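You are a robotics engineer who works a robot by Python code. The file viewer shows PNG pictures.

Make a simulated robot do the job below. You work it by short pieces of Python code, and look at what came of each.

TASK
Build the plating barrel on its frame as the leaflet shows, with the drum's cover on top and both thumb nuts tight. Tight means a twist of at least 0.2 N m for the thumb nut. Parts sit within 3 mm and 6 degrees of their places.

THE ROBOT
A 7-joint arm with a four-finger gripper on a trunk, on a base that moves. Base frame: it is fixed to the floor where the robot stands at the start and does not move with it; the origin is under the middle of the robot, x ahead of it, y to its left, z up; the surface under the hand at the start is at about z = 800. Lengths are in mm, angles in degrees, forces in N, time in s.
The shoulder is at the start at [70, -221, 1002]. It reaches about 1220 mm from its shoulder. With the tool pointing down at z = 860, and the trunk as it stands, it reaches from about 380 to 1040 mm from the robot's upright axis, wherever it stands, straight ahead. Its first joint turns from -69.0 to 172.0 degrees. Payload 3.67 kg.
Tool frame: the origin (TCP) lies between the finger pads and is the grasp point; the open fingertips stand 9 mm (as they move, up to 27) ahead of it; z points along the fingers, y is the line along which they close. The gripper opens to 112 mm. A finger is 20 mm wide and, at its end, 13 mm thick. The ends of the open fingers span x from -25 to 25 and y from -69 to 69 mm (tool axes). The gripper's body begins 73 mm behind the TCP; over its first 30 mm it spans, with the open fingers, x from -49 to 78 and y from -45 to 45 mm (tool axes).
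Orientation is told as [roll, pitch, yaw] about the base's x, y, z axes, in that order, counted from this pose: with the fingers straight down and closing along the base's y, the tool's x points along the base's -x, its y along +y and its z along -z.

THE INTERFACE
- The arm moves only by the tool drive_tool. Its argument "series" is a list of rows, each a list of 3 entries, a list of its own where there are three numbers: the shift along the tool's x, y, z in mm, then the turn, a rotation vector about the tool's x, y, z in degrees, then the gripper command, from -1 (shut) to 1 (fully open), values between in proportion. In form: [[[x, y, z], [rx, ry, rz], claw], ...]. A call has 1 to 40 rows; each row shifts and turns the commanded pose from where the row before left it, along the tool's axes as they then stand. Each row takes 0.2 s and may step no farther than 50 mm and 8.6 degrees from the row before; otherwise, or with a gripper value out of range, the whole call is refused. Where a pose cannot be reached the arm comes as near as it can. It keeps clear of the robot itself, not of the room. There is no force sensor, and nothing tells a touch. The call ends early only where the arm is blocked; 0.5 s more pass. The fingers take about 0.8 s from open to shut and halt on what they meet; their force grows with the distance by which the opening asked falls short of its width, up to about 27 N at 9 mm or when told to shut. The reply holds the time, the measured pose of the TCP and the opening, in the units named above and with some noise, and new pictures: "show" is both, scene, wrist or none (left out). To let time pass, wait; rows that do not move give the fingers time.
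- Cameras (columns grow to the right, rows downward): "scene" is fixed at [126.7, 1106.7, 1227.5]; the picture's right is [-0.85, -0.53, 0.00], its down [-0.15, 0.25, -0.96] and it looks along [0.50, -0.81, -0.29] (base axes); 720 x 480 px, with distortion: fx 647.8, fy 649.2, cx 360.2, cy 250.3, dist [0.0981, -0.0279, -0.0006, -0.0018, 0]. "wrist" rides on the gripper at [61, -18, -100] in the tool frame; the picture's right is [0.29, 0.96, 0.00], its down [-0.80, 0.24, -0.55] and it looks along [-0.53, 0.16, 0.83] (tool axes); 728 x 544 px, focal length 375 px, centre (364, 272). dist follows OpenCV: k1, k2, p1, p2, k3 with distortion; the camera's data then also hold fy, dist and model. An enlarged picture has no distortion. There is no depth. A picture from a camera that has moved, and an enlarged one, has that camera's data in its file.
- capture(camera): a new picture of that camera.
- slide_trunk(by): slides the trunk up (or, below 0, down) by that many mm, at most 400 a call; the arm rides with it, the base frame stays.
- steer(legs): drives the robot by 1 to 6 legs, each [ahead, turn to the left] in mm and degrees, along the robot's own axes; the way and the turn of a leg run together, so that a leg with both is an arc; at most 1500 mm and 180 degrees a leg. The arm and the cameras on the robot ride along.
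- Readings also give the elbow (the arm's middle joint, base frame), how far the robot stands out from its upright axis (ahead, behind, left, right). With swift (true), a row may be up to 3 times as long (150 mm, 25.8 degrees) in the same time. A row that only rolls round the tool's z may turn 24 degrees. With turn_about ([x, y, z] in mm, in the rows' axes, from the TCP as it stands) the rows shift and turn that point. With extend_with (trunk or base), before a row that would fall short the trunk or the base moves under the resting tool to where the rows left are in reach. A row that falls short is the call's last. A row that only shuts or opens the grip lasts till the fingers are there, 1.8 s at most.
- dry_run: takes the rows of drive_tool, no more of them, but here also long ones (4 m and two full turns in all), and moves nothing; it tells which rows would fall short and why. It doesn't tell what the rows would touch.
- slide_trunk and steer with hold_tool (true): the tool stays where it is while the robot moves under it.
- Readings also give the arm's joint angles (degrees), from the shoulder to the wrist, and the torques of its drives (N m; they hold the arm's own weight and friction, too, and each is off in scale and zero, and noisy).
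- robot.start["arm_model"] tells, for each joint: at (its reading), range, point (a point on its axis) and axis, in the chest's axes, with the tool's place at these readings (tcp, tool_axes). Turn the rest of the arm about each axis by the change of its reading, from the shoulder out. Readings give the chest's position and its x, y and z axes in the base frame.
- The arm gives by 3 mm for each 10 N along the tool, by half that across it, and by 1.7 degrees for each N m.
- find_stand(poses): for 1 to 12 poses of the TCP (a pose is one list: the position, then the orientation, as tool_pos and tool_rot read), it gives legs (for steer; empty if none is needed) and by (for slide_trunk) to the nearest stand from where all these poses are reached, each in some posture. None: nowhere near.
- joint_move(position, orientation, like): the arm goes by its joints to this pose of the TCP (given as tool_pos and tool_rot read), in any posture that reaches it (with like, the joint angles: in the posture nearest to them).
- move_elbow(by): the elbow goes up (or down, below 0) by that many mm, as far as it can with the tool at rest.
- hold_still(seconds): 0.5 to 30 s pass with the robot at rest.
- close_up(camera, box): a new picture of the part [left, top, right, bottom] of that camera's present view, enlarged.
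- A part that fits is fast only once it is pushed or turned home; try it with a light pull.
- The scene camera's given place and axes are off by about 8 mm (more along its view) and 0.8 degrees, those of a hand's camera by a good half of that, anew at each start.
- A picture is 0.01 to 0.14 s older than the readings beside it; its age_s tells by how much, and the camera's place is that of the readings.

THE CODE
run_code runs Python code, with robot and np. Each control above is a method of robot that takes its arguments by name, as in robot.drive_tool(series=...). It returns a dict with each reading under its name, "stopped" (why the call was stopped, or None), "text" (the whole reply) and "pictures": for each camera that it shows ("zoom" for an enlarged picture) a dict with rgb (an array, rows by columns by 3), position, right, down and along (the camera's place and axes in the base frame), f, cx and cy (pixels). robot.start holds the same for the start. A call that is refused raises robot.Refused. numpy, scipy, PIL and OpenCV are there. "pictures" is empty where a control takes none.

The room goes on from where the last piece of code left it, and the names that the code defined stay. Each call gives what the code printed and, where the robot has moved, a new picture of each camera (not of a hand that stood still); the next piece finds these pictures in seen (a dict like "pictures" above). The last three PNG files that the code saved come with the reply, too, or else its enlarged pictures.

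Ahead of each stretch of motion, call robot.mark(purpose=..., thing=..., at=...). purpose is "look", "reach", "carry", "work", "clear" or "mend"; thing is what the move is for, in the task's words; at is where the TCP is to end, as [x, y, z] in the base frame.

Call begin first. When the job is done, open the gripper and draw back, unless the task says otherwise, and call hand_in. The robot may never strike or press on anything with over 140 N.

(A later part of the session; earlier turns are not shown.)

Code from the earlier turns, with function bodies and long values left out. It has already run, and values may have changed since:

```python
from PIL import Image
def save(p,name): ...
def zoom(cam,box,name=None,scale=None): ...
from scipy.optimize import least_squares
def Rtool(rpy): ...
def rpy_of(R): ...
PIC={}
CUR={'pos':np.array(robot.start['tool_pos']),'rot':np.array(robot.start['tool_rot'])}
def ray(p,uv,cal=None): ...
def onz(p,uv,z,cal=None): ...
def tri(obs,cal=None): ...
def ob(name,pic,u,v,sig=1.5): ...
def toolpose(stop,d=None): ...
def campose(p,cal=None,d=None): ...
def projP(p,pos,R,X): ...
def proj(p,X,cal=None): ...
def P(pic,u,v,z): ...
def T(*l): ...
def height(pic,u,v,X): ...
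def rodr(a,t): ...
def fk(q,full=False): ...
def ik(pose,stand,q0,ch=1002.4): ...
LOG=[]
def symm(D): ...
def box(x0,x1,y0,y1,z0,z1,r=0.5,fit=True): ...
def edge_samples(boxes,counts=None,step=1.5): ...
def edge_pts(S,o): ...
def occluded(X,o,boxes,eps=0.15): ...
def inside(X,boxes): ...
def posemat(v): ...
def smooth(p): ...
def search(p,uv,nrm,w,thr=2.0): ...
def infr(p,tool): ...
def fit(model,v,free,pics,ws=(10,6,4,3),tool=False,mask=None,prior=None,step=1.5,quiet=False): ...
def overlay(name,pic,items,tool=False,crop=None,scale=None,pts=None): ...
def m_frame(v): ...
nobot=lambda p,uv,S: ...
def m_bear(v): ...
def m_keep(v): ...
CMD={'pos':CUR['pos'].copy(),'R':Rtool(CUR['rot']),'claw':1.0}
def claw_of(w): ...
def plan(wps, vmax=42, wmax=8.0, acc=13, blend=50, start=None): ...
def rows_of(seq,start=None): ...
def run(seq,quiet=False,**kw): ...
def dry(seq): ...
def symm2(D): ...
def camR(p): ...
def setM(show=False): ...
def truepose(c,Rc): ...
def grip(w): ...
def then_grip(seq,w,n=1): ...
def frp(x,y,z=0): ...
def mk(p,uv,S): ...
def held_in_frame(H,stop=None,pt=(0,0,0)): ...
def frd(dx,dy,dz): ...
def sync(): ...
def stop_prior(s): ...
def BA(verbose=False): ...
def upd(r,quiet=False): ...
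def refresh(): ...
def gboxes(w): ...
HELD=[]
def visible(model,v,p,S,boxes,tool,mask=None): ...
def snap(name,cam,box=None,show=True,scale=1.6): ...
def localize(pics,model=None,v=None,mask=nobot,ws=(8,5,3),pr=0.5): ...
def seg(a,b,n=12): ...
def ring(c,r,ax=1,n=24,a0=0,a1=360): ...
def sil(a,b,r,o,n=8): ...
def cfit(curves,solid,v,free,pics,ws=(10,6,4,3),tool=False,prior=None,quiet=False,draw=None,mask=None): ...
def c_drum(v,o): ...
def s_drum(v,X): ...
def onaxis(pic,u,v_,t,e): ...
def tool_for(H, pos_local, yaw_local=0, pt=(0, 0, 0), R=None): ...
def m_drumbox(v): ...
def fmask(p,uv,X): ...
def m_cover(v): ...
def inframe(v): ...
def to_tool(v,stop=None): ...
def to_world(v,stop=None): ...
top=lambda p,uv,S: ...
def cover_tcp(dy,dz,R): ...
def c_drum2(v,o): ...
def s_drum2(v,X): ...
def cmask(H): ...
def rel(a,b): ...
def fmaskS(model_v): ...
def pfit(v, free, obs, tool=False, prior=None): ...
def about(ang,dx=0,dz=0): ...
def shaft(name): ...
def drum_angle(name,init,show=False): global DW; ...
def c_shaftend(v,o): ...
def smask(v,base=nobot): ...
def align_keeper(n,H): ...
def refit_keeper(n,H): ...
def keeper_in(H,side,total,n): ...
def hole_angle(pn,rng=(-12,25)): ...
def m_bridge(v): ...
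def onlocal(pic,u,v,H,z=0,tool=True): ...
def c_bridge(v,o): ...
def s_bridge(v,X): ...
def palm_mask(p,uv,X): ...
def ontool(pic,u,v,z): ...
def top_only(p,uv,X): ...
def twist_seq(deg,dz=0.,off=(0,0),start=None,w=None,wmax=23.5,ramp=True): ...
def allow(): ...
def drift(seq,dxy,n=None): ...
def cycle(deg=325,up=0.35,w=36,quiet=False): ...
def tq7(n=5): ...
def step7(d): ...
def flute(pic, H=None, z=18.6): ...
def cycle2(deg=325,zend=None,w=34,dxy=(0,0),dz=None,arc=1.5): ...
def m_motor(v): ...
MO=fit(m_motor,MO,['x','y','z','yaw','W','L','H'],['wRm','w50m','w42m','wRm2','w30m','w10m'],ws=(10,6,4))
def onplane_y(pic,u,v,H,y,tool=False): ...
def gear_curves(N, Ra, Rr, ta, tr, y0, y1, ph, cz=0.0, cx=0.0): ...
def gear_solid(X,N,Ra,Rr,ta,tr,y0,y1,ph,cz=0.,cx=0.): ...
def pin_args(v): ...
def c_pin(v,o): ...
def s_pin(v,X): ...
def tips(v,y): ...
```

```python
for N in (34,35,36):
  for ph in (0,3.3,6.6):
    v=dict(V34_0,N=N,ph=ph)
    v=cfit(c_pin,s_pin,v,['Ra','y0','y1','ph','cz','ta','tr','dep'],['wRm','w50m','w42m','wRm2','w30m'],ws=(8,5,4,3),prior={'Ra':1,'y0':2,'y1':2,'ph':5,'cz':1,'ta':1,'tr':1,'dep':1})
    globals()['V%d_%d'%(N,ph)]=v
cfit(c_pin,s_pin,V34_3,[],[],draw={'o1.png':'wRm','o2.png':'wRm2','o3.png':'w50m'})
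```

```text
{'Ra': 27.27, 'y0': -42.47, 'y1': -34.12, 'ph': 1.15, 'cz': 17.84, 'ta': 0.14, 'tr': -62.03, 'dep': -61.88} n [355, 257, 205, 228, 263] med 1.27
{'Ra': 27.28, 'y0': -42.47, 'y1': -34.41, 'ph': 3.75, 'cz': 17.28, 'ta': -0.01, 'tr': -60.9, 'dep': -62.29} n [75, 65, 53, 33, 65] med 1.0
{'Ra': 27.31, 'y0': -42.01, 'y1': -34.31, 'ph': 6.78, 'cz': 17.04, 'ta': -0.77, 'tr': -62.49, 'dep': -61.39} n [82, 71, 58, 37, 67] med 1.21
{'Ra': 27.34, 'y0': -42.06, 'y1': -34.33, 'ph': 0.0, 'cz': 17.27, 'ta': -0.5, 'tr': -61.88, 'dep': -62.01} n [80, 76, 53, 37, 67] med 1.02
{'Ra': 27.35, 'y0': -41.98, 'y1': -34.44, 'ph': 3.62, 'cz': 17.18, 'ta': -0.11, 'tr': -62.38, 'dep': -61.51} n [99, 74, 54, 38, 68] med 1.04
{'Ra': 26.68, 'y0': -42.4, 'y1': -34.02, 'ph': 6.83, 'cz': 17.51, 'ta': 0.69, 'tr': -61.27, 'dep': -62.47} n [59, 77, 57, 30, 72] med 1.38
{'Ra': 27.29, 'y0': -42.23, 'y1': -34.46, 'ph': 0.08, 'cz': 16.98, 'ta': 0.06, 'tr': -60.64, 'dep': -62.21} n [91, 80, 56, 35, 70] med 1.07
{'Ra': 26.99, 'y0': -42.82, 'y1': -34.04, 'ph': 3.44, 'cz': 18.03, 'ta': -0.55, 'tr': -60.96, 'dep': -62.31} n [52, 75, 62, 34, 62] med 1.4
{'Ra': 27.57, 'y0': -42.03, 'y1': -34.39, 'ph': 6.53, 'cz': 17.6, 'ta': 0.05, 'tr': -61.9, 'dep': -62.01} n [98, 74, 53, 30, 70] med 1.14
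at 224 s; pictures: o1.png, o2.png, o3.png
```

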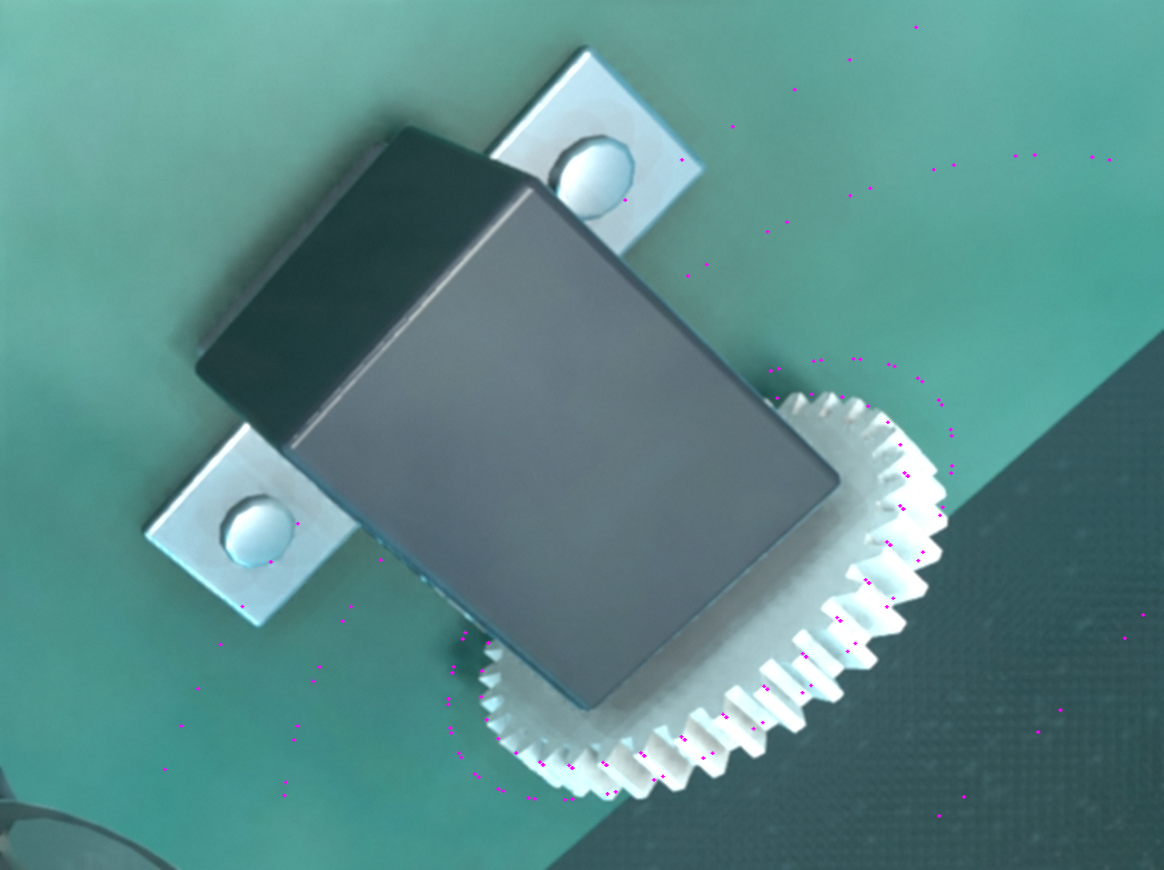

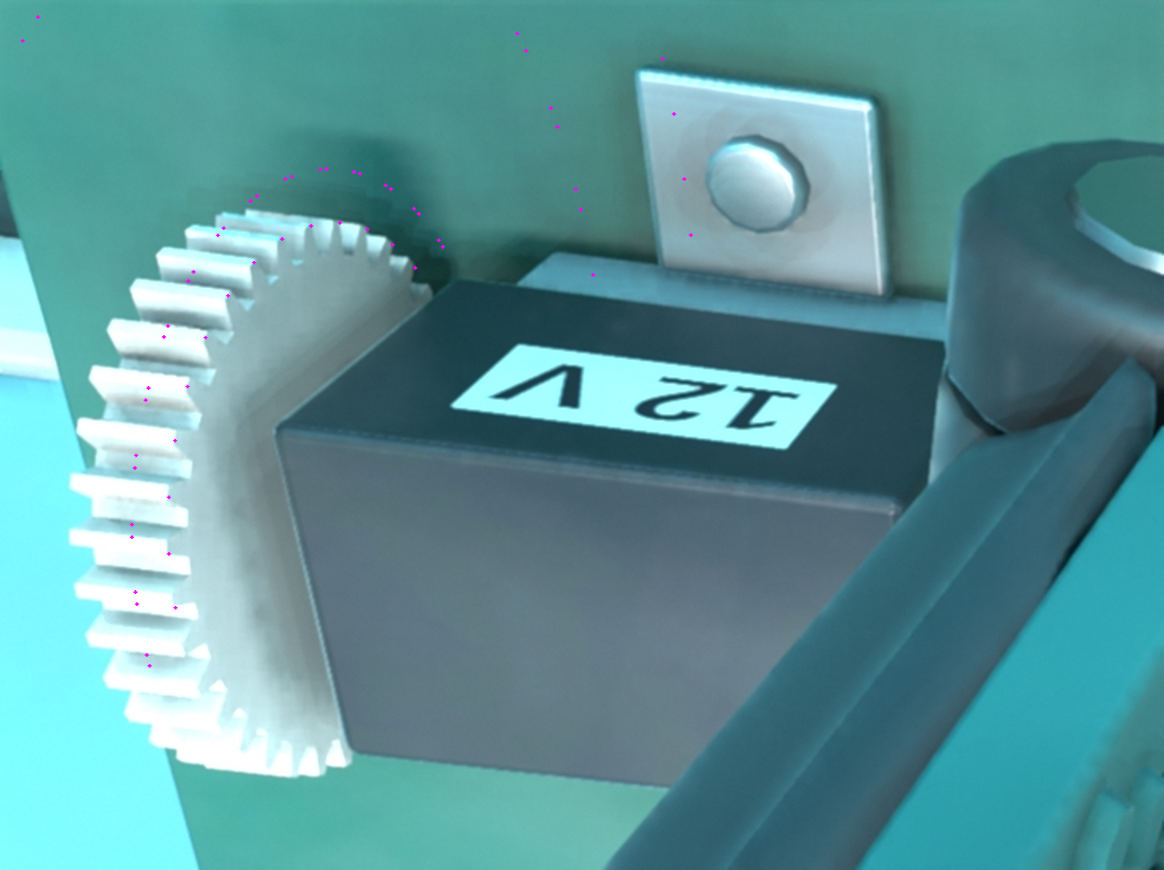

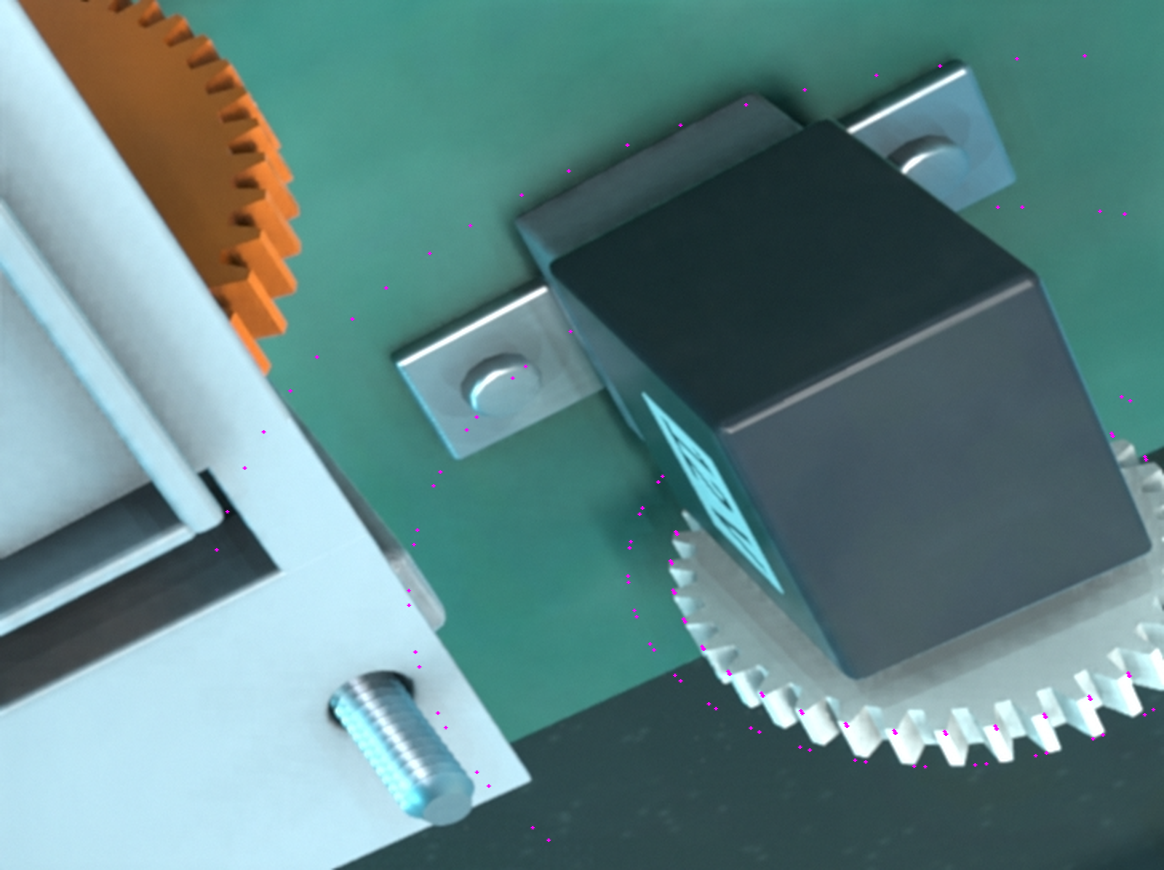

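```python
def angs_of(pic,uvs,H,y,c,tool=False):
    pts=np.array([onplane_y(pic,u,v,H,y,tool) for u,v in uvs]); a=np.degrees(np.arctan2(pts[:,0]-c[0],pts[:,1]-c[1])); rr=np.hypot(pts[:,0]-c[0],pts[:,1]-c[1])
    print(pic,'a',np.round(a,1),'\n r',np.round(rr,1),'\n pitch',np.polyfit(np.arange(len(a)),a,1)); return a
A=angs_of('w50m',[(688,516),(677,541),(673,567),(678,595),(689,623),(709,651),(736,675),(772,694),(815,706),(862,711),(915,712),(961,711),(1007,704),(1048,691),(1087,675),(1123,655)],MO,-34.2,(0,17.6))
A=angs_of('wRm2',[(246,213),(217,218),(186,232),(158,255),(133,287),(110,328),(92,374),(79,428),(71,482),(71,536),(77,590),(88,637),(106,680),(128,713)],MO,-42.4,(0,17.6))
A=angs_of('wRm',[(610,799),(641,797),(679,789),(719,775),(760,754),(801,728),(840,698),(876,662),(905,625),(927,589),(942,554),(948,522),(946,494)],MO,-42.4,(0,17.6))
A=angs_of('w30m',[(72,241),(143,244),(214,246),(282,244),(345,241),(402,236),(451,229),(489,221)],MO,-34.2,(0,17.6))
```

```text
w50m a [-140.3 -130.8 -121.3 -111.1 -100.7  -89.7  -79.2  -68.6  -58.   -47.   -34.5  -23.7  -12.9   -2.5    7.9   18.2] 
 r [26.7 27.  27.1 26.9 27.  27.  27.  26.7 25.9 24.9 24.2 24.3 24.4 24.3 24.6 25.1] 
 pitch [  10.73 -142.6 ]
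wRm2 a [-110.4 -100.4  -89.8  -79.9  -70.1  -59.8  -49.8  -39.2  -29.1  -19.1   -8.7    1.    11.4   21.4] 
 r [27.3 27.2 27.3 27.3 27.3 27.2 27.3 27.2 27.4 27.4 27.4 27.5 27.4 27.2] 
 pitch [  10.15 -110.42]
wRm a [-60.  -50.4 -39.7 -29.2 -18.8  -8.3   2.1  13.   23.5  33.6  43.7  53.6  63.4] 
 r [27.2 27.1 27.1 27.2 27.1 27.2 27.3 27.3 27.3 27.4 27.5 27.5 27.5] 
 pitch [ 10.37 -60.2 ]
w30m a [ -5.2 -16.  -27.  -37.8 -48.5 -59.4 -70.6 -81.5] 
 r [26.4 25.8 25.9 25.4 25.4 25.5 25.4 25.4] 
 pitch [-10.88  -5.16]
at 224 s; pictures: none, as the robot has not moved
```

```python
print(PIC['s26z'].keys())
ST={}
for i,l in enumerate(LOG): print(i,l['time'],l['tool_pos'],l['tool_rot'],l['opening']) if 40<l['time']<90 else None
for nm in ['s18','s21b','s22a','s23','s24','s25','s25z','s26z','s26','s26y','s26x','s27z','s27','s27y','s28z','s28','s28y','s29z','s29y','s29','s30','s32','s40','sN2f','sR9']:
    try: print(nm,PIC[nm]['stop'],PIC[nm].get('time'),end=' '); print(hole_angle(nm))
    except Exception as e: print('err',e)
```

```text
dict_keys(['position', 'right', 'down', 'along', 'f', 'cx', 'cy', 'age_s', 'rgb', 'cam', 'tool_pos', 'tool_rot', 'scale', 'stop', 'held', '_R', '_g'])
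14 42.2 [769.2, 98.6, 905.3] [0.1, 0.2, 84.9] 84.1
15 44.4 [766.8, 97.0, 858.7] [0.2, 0.1, 84.9] 59.1
16 48.2 [573.3, -14.9, 898.6] [0.2, 0.0, 84.9] 59.1
17 49.5 [572.7, -13.9, 872.4] [0.1, 0.1, 84.9] 59.1
18 50.9 [572.9, -13.7, 874.0] [0.2, 0.0, 84.9] 75.6
19 54.8 [577.8, 216.8, 864.5] [0.0, -0.2, 71.1] 32.7
20 56.4 [580.0, 215.2, 836.7] [0.1, -0.2, 71.1] 12.3
21 59.9 [582.9, 1.9, 931.2] [6.5, 0.1, 85.0] 12.1
22 60.9 [579.7, -0.1, 921.8] [6.6, -0.1, 85.5] 12.1
23 63.8 [573.3, -0.8, 922.0] [-0.1, -0.1, 85.5] 12.1
24 66.8 [573.4, -0.8, 922.4] [0.0, 0.1, 85.5] 28.0
25 69.4 [575.8, -0.9, 923.1] [1.3, -0.2, 85.3] 12.0
26 76.8 [574.8, -0.0, 922.7] [0.4, 0.0, 85.3] 12.0
27 77.8 [574.9, 0.1, 922.9] [0.5, -0.1, 85.3] 12.0
28 79.8 [574.8, 0.4, 922.6] [0.6, -0.1, 85.3] 27.7
29 83.5 [537.3, -192.0, 883.4] [0.1, 0.0, 74.5] 39.4
30 85.0 [535.4, -190.0, 856.5] [0.3, -0.1, 74.8] 19.1
31 88.6 [568.8, -86.4, 971.3] [0.1, 0.1, -4.8] 19.1
32 89.7 [567.7, -86.4, 957.7] [1.5, 0.0, -4.8] 19.1
s18 18 None (np.float64(-1.04), np.float64(-0.03), np.float64(-22.6))
s21b 21 None (np.float64(-12.0), np.float64(-0.8), np.float64(0.0))
s22a 22 None (np.float64(-12.0), np.float64(-0.8), np.float64(0.0))
s23 23 None (np.float64(4.23), np.float64(0.06), np.float64(-39.5))
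s24 24 None (np.float64(-2.06), np.float64(0.07), np.float64(-39.9))
s25 25 None (np.float64(6.09), np.float64(1.03), np.float64(-38.9))
s25z 25 None (np.float64(4.99), np.float64(0.96), np.float64(-5.1))
s26z 26 None (np.float64(2.0), np.float64(0.7), np.float64(-5.3))
s26 26 None (np.float64(0.22), np.float64(0.44), np.float64(-39.7))
s26y 26 None (np.float64(1.69), np.float64(1.02), np.float64(-13.5))
s26x 26 None (np.float64(3.39), np.float64(0.44), np.float64(-34.2))
s27z 27 None (np.float64(2.0), np.float64(0.7), np.float64(-5.3))
s27 27 None (np.float64(-0.26), np.float64(0.59), np.float64(-39.7))
s27y 27 None (np.float64(-0.31), np.float64(1.11), np.float64(-12.9))
s28z 28 None (np.float64(2.0), np.float64(0.7), np.float64(-5.3))
s28 28 None (np.float64(-0.23), np.float64(0.6), np.float64(-39.7))
s28y 28 None (np.float64(0.41), np.float64(1.36), np.float64(-13.5))
s29z 29 None (np.float64(3.5), np.float64(0.7), np.float64(-5.3))
s29y 29 None (np.float64(4.95), np.float64(0.45), np.float64(-14.0))
s29 29 None (np.float64(5.02), np.float64(0.75), np.float64(-39.3))
s30 30 None (np.float64(8.83), np.float64(0.44), np.float64(-39.0))
s32 32 None (np.float64(11.6), np.float64(-0.06), np.float64(-31.2))
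s40 40 None (np.float64(9.33), np.float64(0.39), np.float64(-38.2))
sN2f 68 None (np.float64(9.79), np.float64(0.72), np.float64(-38.0))
sR9 85 None (np.float64(10.97), np.float64(0.59), np.float64(-37.6))
at 224 s; pictures: none, as the robot has not moved
```

```python
MO.update(N=35,Ra=27.3,dep=3.3,ta=1.3,tr=3.0,y0=-42.45,y1=-34.15,ph=1.8,cz=17.6,cx=0.)
tm,Qm=posemat(MO); GM=tm+Qm@np.array([0,-2,40.5]); print(GM)
pp=CMD['pos'].copy()
robot.mark(purpose='clear',thing='second thumb nut',at=(pp+[0,0,24]).tolist())
r=run([(pp,CMD['R'],claw_of(33))])
robot.mark(purpose='reach',thing='motor',at=GM.tolist())
seq=plan([dict(pos=pp+[0,0,30],w=37,b=12),dict(pos=[638,-178,962],rot=[0,0,88],w=54,b=35),dict(pos=GM+[0,0,42],rot=[0,0,85.1],w=56)])
for s in seq: print(s[0],round(rpy_of(s[1])[2],1))
r=run(seq); sM=CUR['stop']
snap('wM','wrist'); snap('sM','scene',[400,195,520,275])
u=fit(m_motor,MO,['x','y','z','yaw'],['wM'],ws=(8,5,3),prior={'x':1,'y':1,'z':1,'yaw':1})
overlay('o.png','wM',[(m_motor,u)])
```

```text
[ 647.41 -195.38  853.62]
stop 86 t 225.0 pos [589.83 -88.93 946.37] rot [ -0.05  -0.09 105.08] open 32.4 
  q [122.   77.2  62.3 113.3 -82.3 -90.5 -70.7] tq [ 26.8  -20.13  18.68  -4.85   0.26  -0.35   0.17] chest z 1094.4
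  rows 1 err pos [ 0.46 -1.03 -0.78] err rot [ 0.1  -0.02  0.08] None
[589.36 -87.9  953.32] 105.0
[589.99 -89.06 971.63] 105.0
[ 603.28 -113.68  972.82] 100.1
[ 622.22 -148.76  966.9 ] 93.5
[ 638.35 -178.64  947.47] 87.5
[ 644.06 -189.19  919.27] 86.1
[ 646.57 -193.83  901.53] 85.4
[ 647.41 -195.38  895.62] 85.1
stop 87 t 227.2 pos [ 647.98 -195.89  893.55] rot [-0.14 -0.04 85.31] open 55.7 
  q [116.1  76.1  60.   98.4 -84.7 -84.5 -64.9] tq [ 29.68 -17.61  19.78  -4.17   0.1   -0.24   0.11] chest z 1105.3
  rows 8 err pos [ 0.57 -0.51 -2.07] err rot [ 0.03 -0.14  0.21] None
{'x': 647.33, 'y': -193.03, 'z': 812.57, 'yaw': -4.69} n [167] med 0.33
at 227 s; pictures: scene, wrist, wM.png, sM.png, o.png
```

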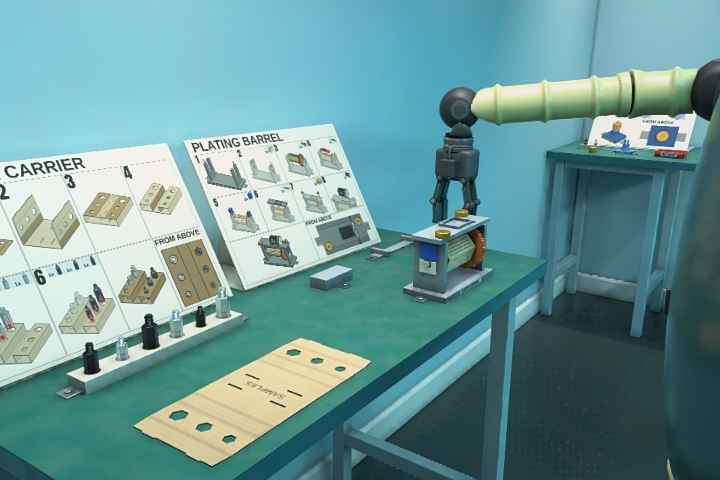

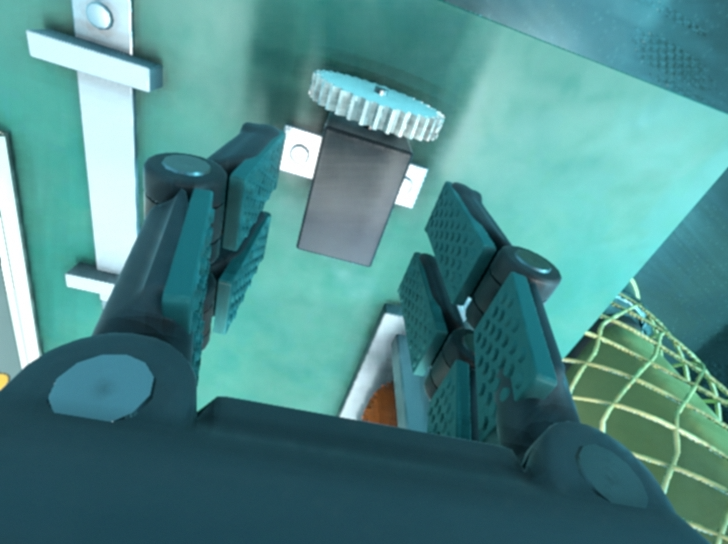

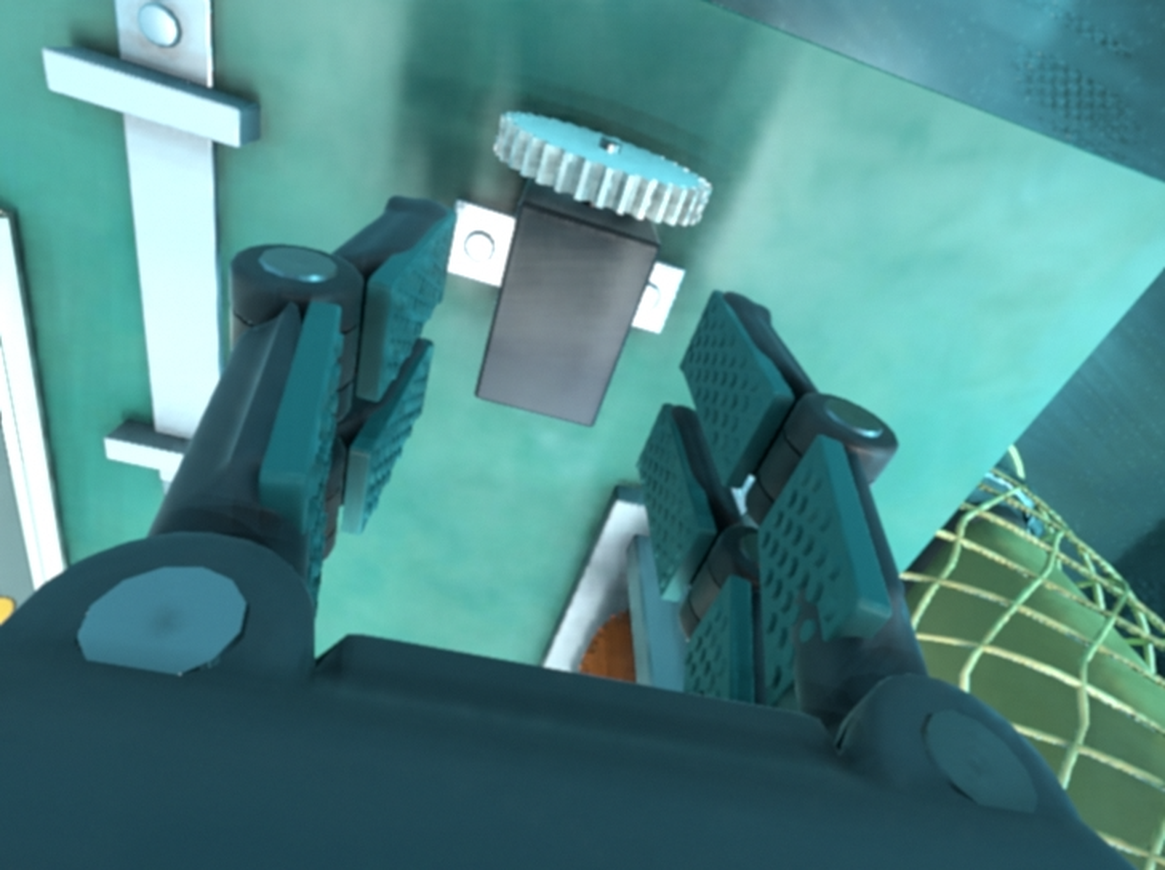

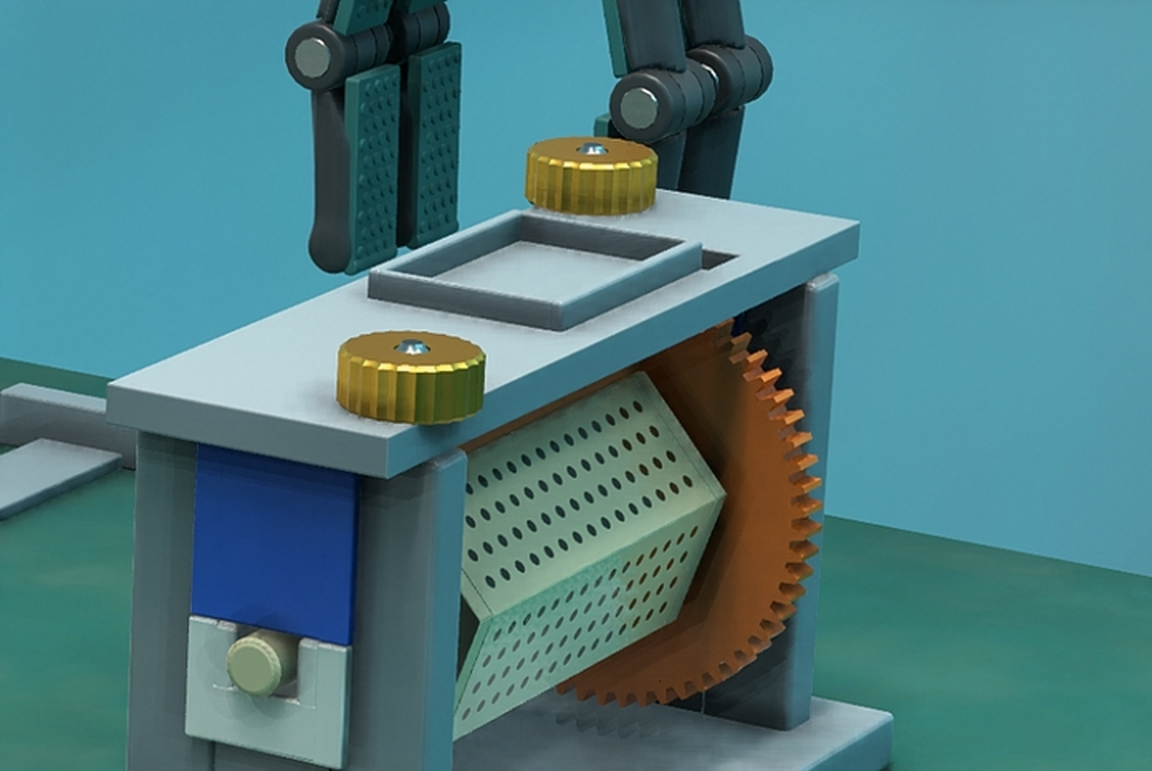

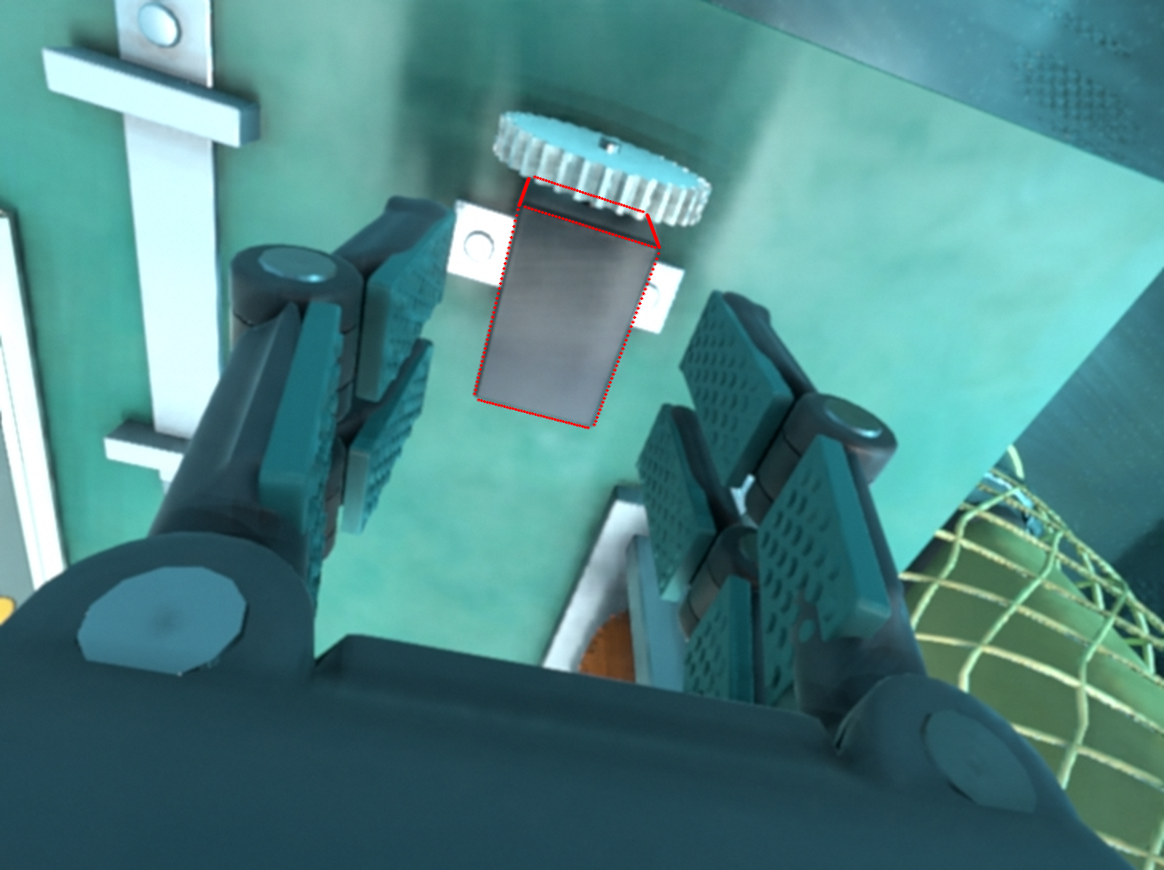

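```python
G3=CMD['pos']+np.array([-0.7,0.7,-40.4])
robot.mark(purpose='reach',thing='motor',at=G3.tolist())
r=run(then_grip(plan([dict(pos=G3,w=50)],acc=11),0)); sG=CUR['stop']
snap('wMg','wrist'); snap('wMz','wrist',[270,50,500,330])
HM=to_tool(MO,sG)
HM=fit(m_motor,HM,['x','y','z','yaw','roll','pitch'],['wMg','wMz'],tool=True,ws=(8,5,3),prior={'x':1,'y':1,'z':0.7,'yaw':1,'roll':0.5,'pitch':0.5})
overlay('o.png','wMz',[(m_motor,HM,True)])
```

```text
stop 88 t 229.3 pos [ 647.11 -194.94  853.44] rot [-0.12 -0.18 85.31] open 36.0 
  q [114.1  75.9  57.9  98.5 -85.5 -80.4 -64.8] tq [ 29.14 -16.57  18.92  -5.01   0.29  -0.31   0.1 ] chest z 1105.3
  rows 5 err pos [ 0.41 -0.27 -1.77] err rot [ 0.17 -0.14  0.21] None
{'x': -2.17, 'y': -0.05, 'z': 41.18, 'yaw': -90.04, 'roll': 181.83, 'pitch': 0.37} n [177, 168] med 0.54
at 229 s; pictures: scene, wrist, wMg.png, wMz.png, o.png
```

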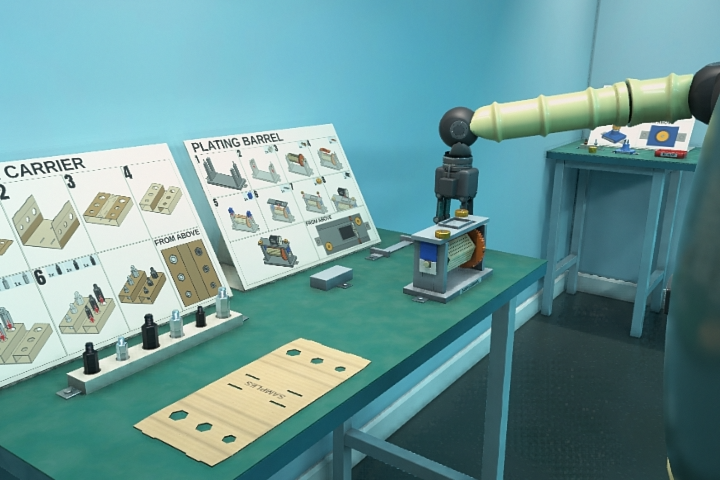

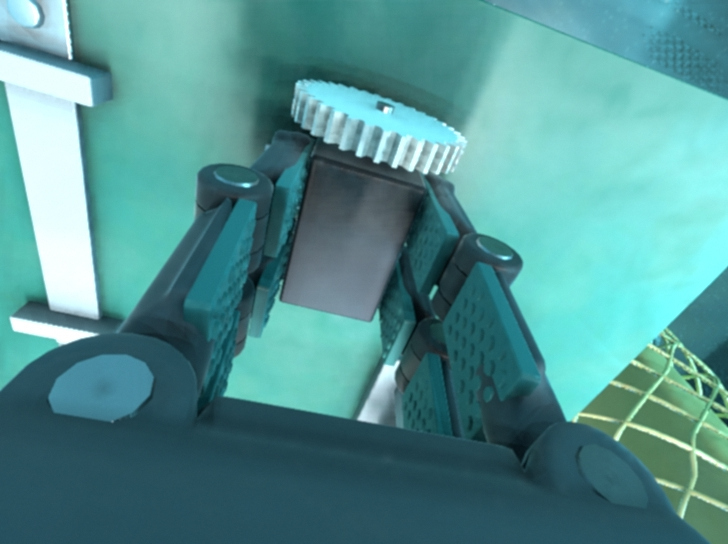

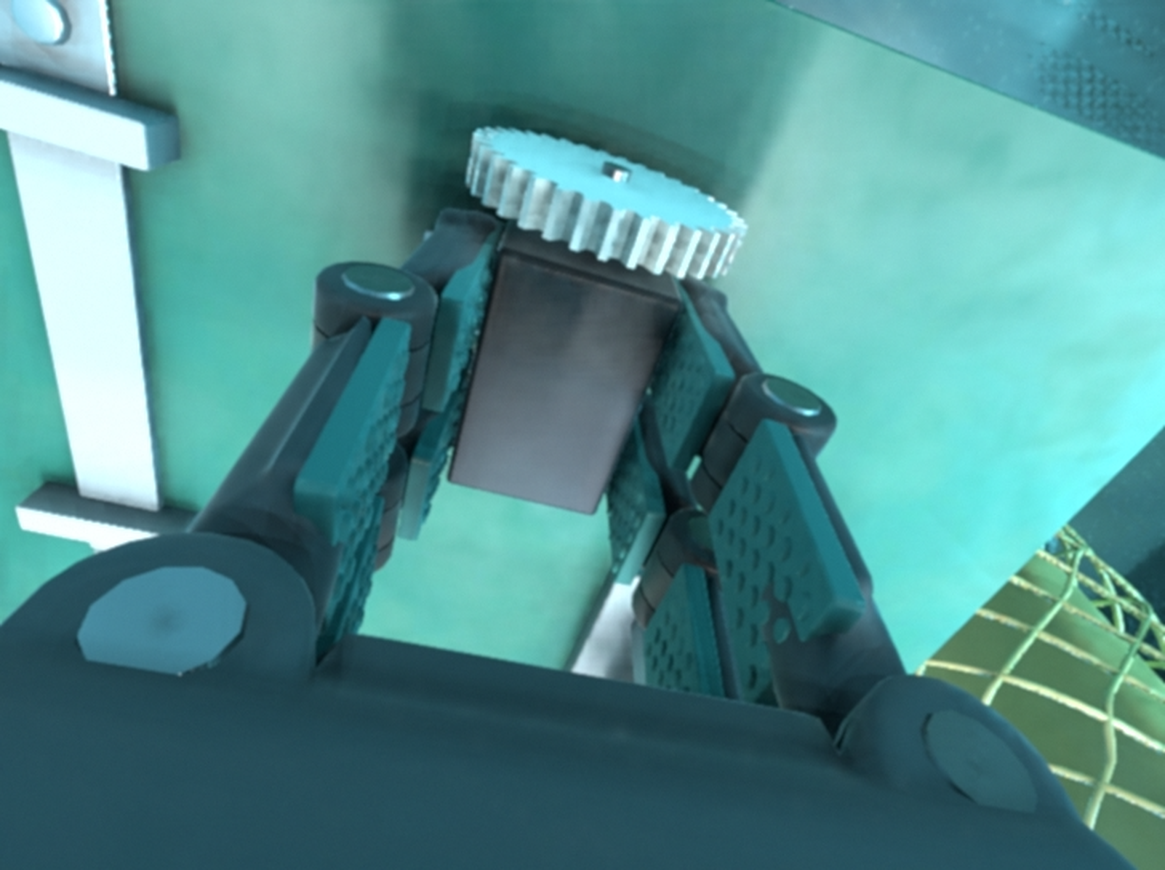

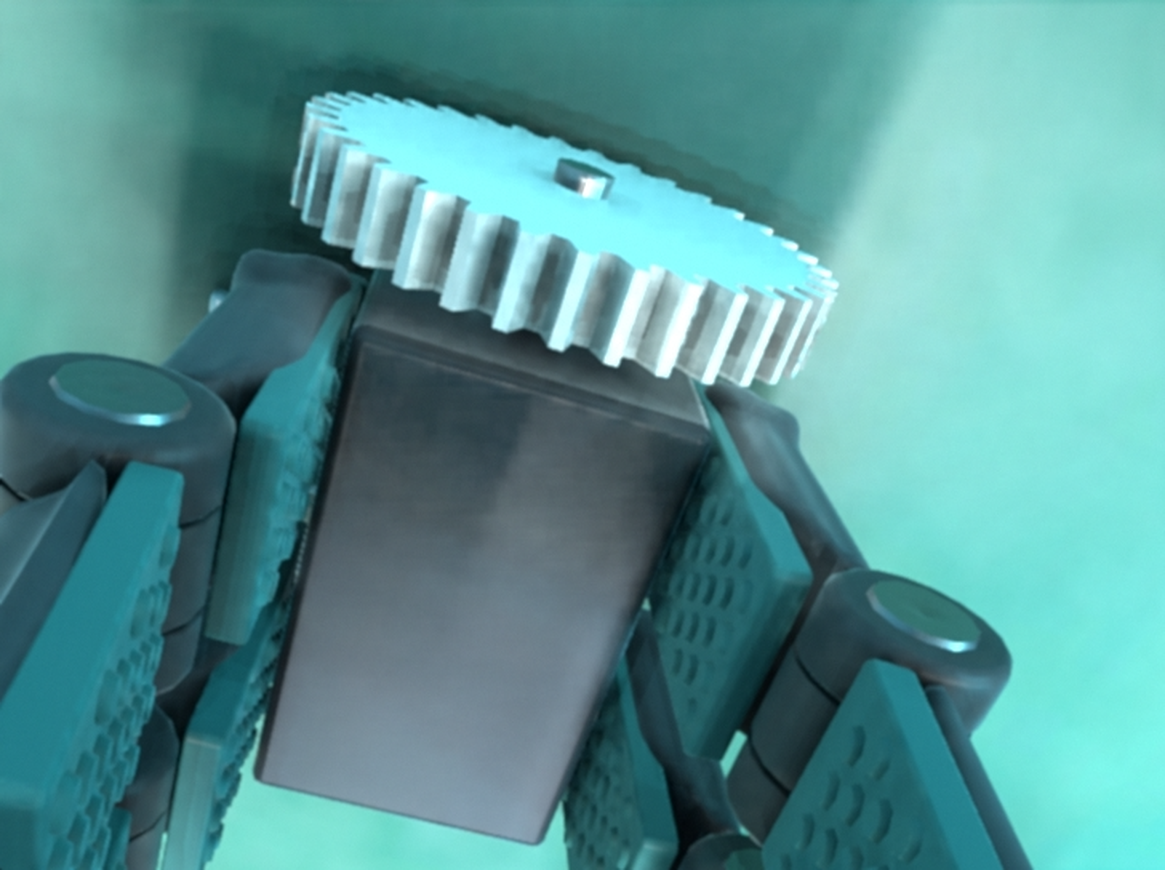

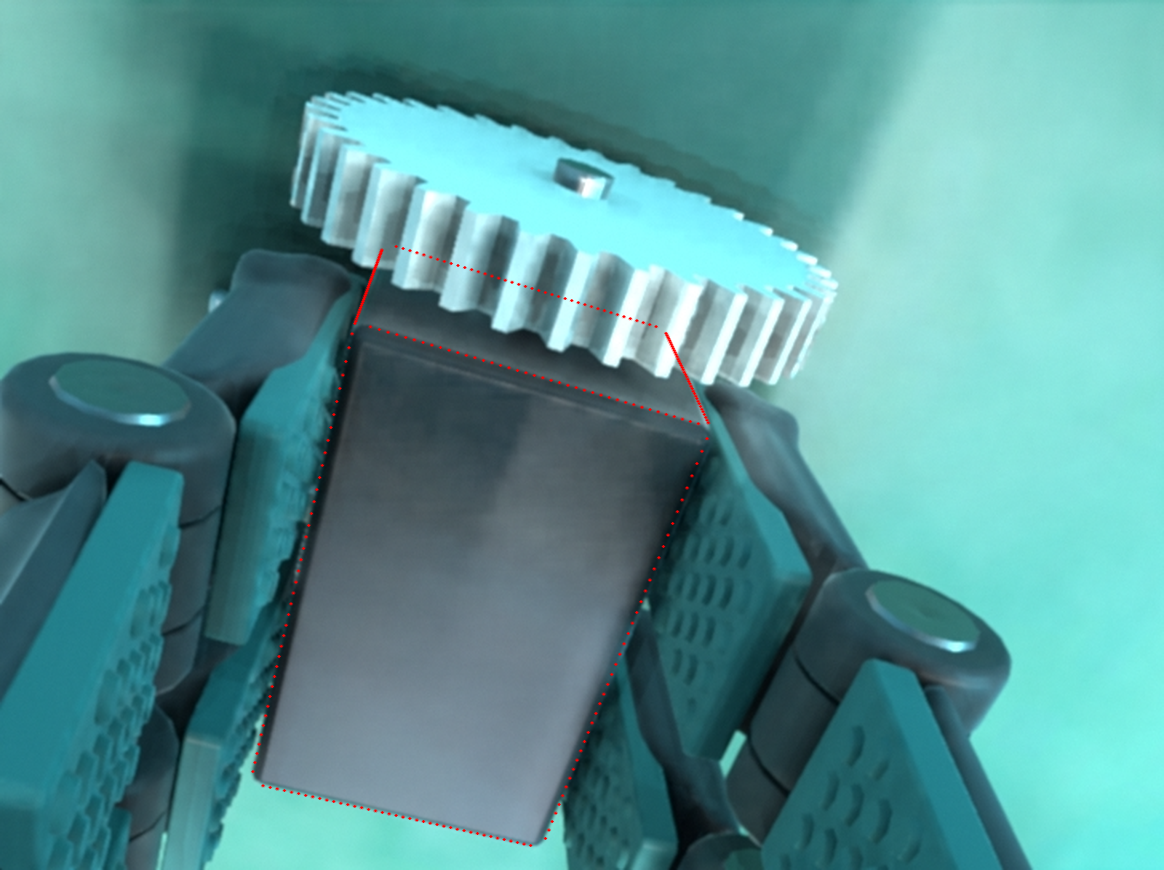

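```python
HM=to_tool(MO,sG); HM['z']=40.7; HM['x']=-2.2; HM['y']=0.1; print({k:round(float(HM[k]),2) for k in ('x','y','z','roll','pitch','yaw')})
HELD[:]=[(m_motor,HM)]
RM=Rtool([0,0,84.85])
tM=tool_for(HM,(0.37,-13.25,116.3+10.5),R=RM); print(tM)
robot.mark(purpose='carry',thing='motor',at=(tM-[0,0,10.5]).tolist())
seq=plan([dict(pos=CMD['pos']+[-2,4,142],b=45),dict(pos=[tM[0],tM[1],995],R=RM,b=20),dict(pos=tM,v=12)],vmax=40)
for s in seq: print(s[0])
```

```text
{'x': -2.2, 'y': 0.1, 'z': 40.7, 'roll': 179.82, 'pitch': -0.12, 'yaw': -89.81}
[572.45 -21.56 966.66]
[ 646.62 -194.51  861.17]
[ 646.37 -194.    879.04]
[ 645.95 -193.17  908.83]
[ 645.42 -192.09  946.84]
[ 641.47 -183.03  983.05]
[ 627.9  -151.34  996.67]
[ 612.85 -116.12  996.24]
[597.8  -80.9  995.78]
[584.55 -49.87 995.37]
[576.06 -30.   993.03]
[572.97 -22.77 983.97]
[572.45 -21.56 972.62]
[572.45 -21.56 966.66]
at 229 s; pictures: none, as the robot has not moved
```

```python
r=run(seq); sH=CUR['stop']
snap('wH','wrist'); snap('wHz','wrist',[270,50,500,330]); snap('sH','scene',[420,180,500,240]); snap('sHf','scene',[400,195,520,275],show=False); print(hole_angle('sHf'))
```

```text
stop 89 t 232.4 pos [573.74 -22.3  965.7 ] rot [ 0.04 -0.16 84.75] open 36.0 
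  q [123.5  73.8  61.7 118.8 -80.2 -89.2 -42.1] tq [ 28.91 -18.91  19.05  -6.03   0.1   -0.4    0.15] chest z 1103.2
  rows 13 err pos [ 1.29 -0.74 -0.96] err rot [ 0.16  0.02 -0.1 ] None
(np.float64(10.7), np.float64(0.64), np.float64(-38.0))
at 232 s; pictures: scene, wrist, wH.png, wHz.png, sH.png
```

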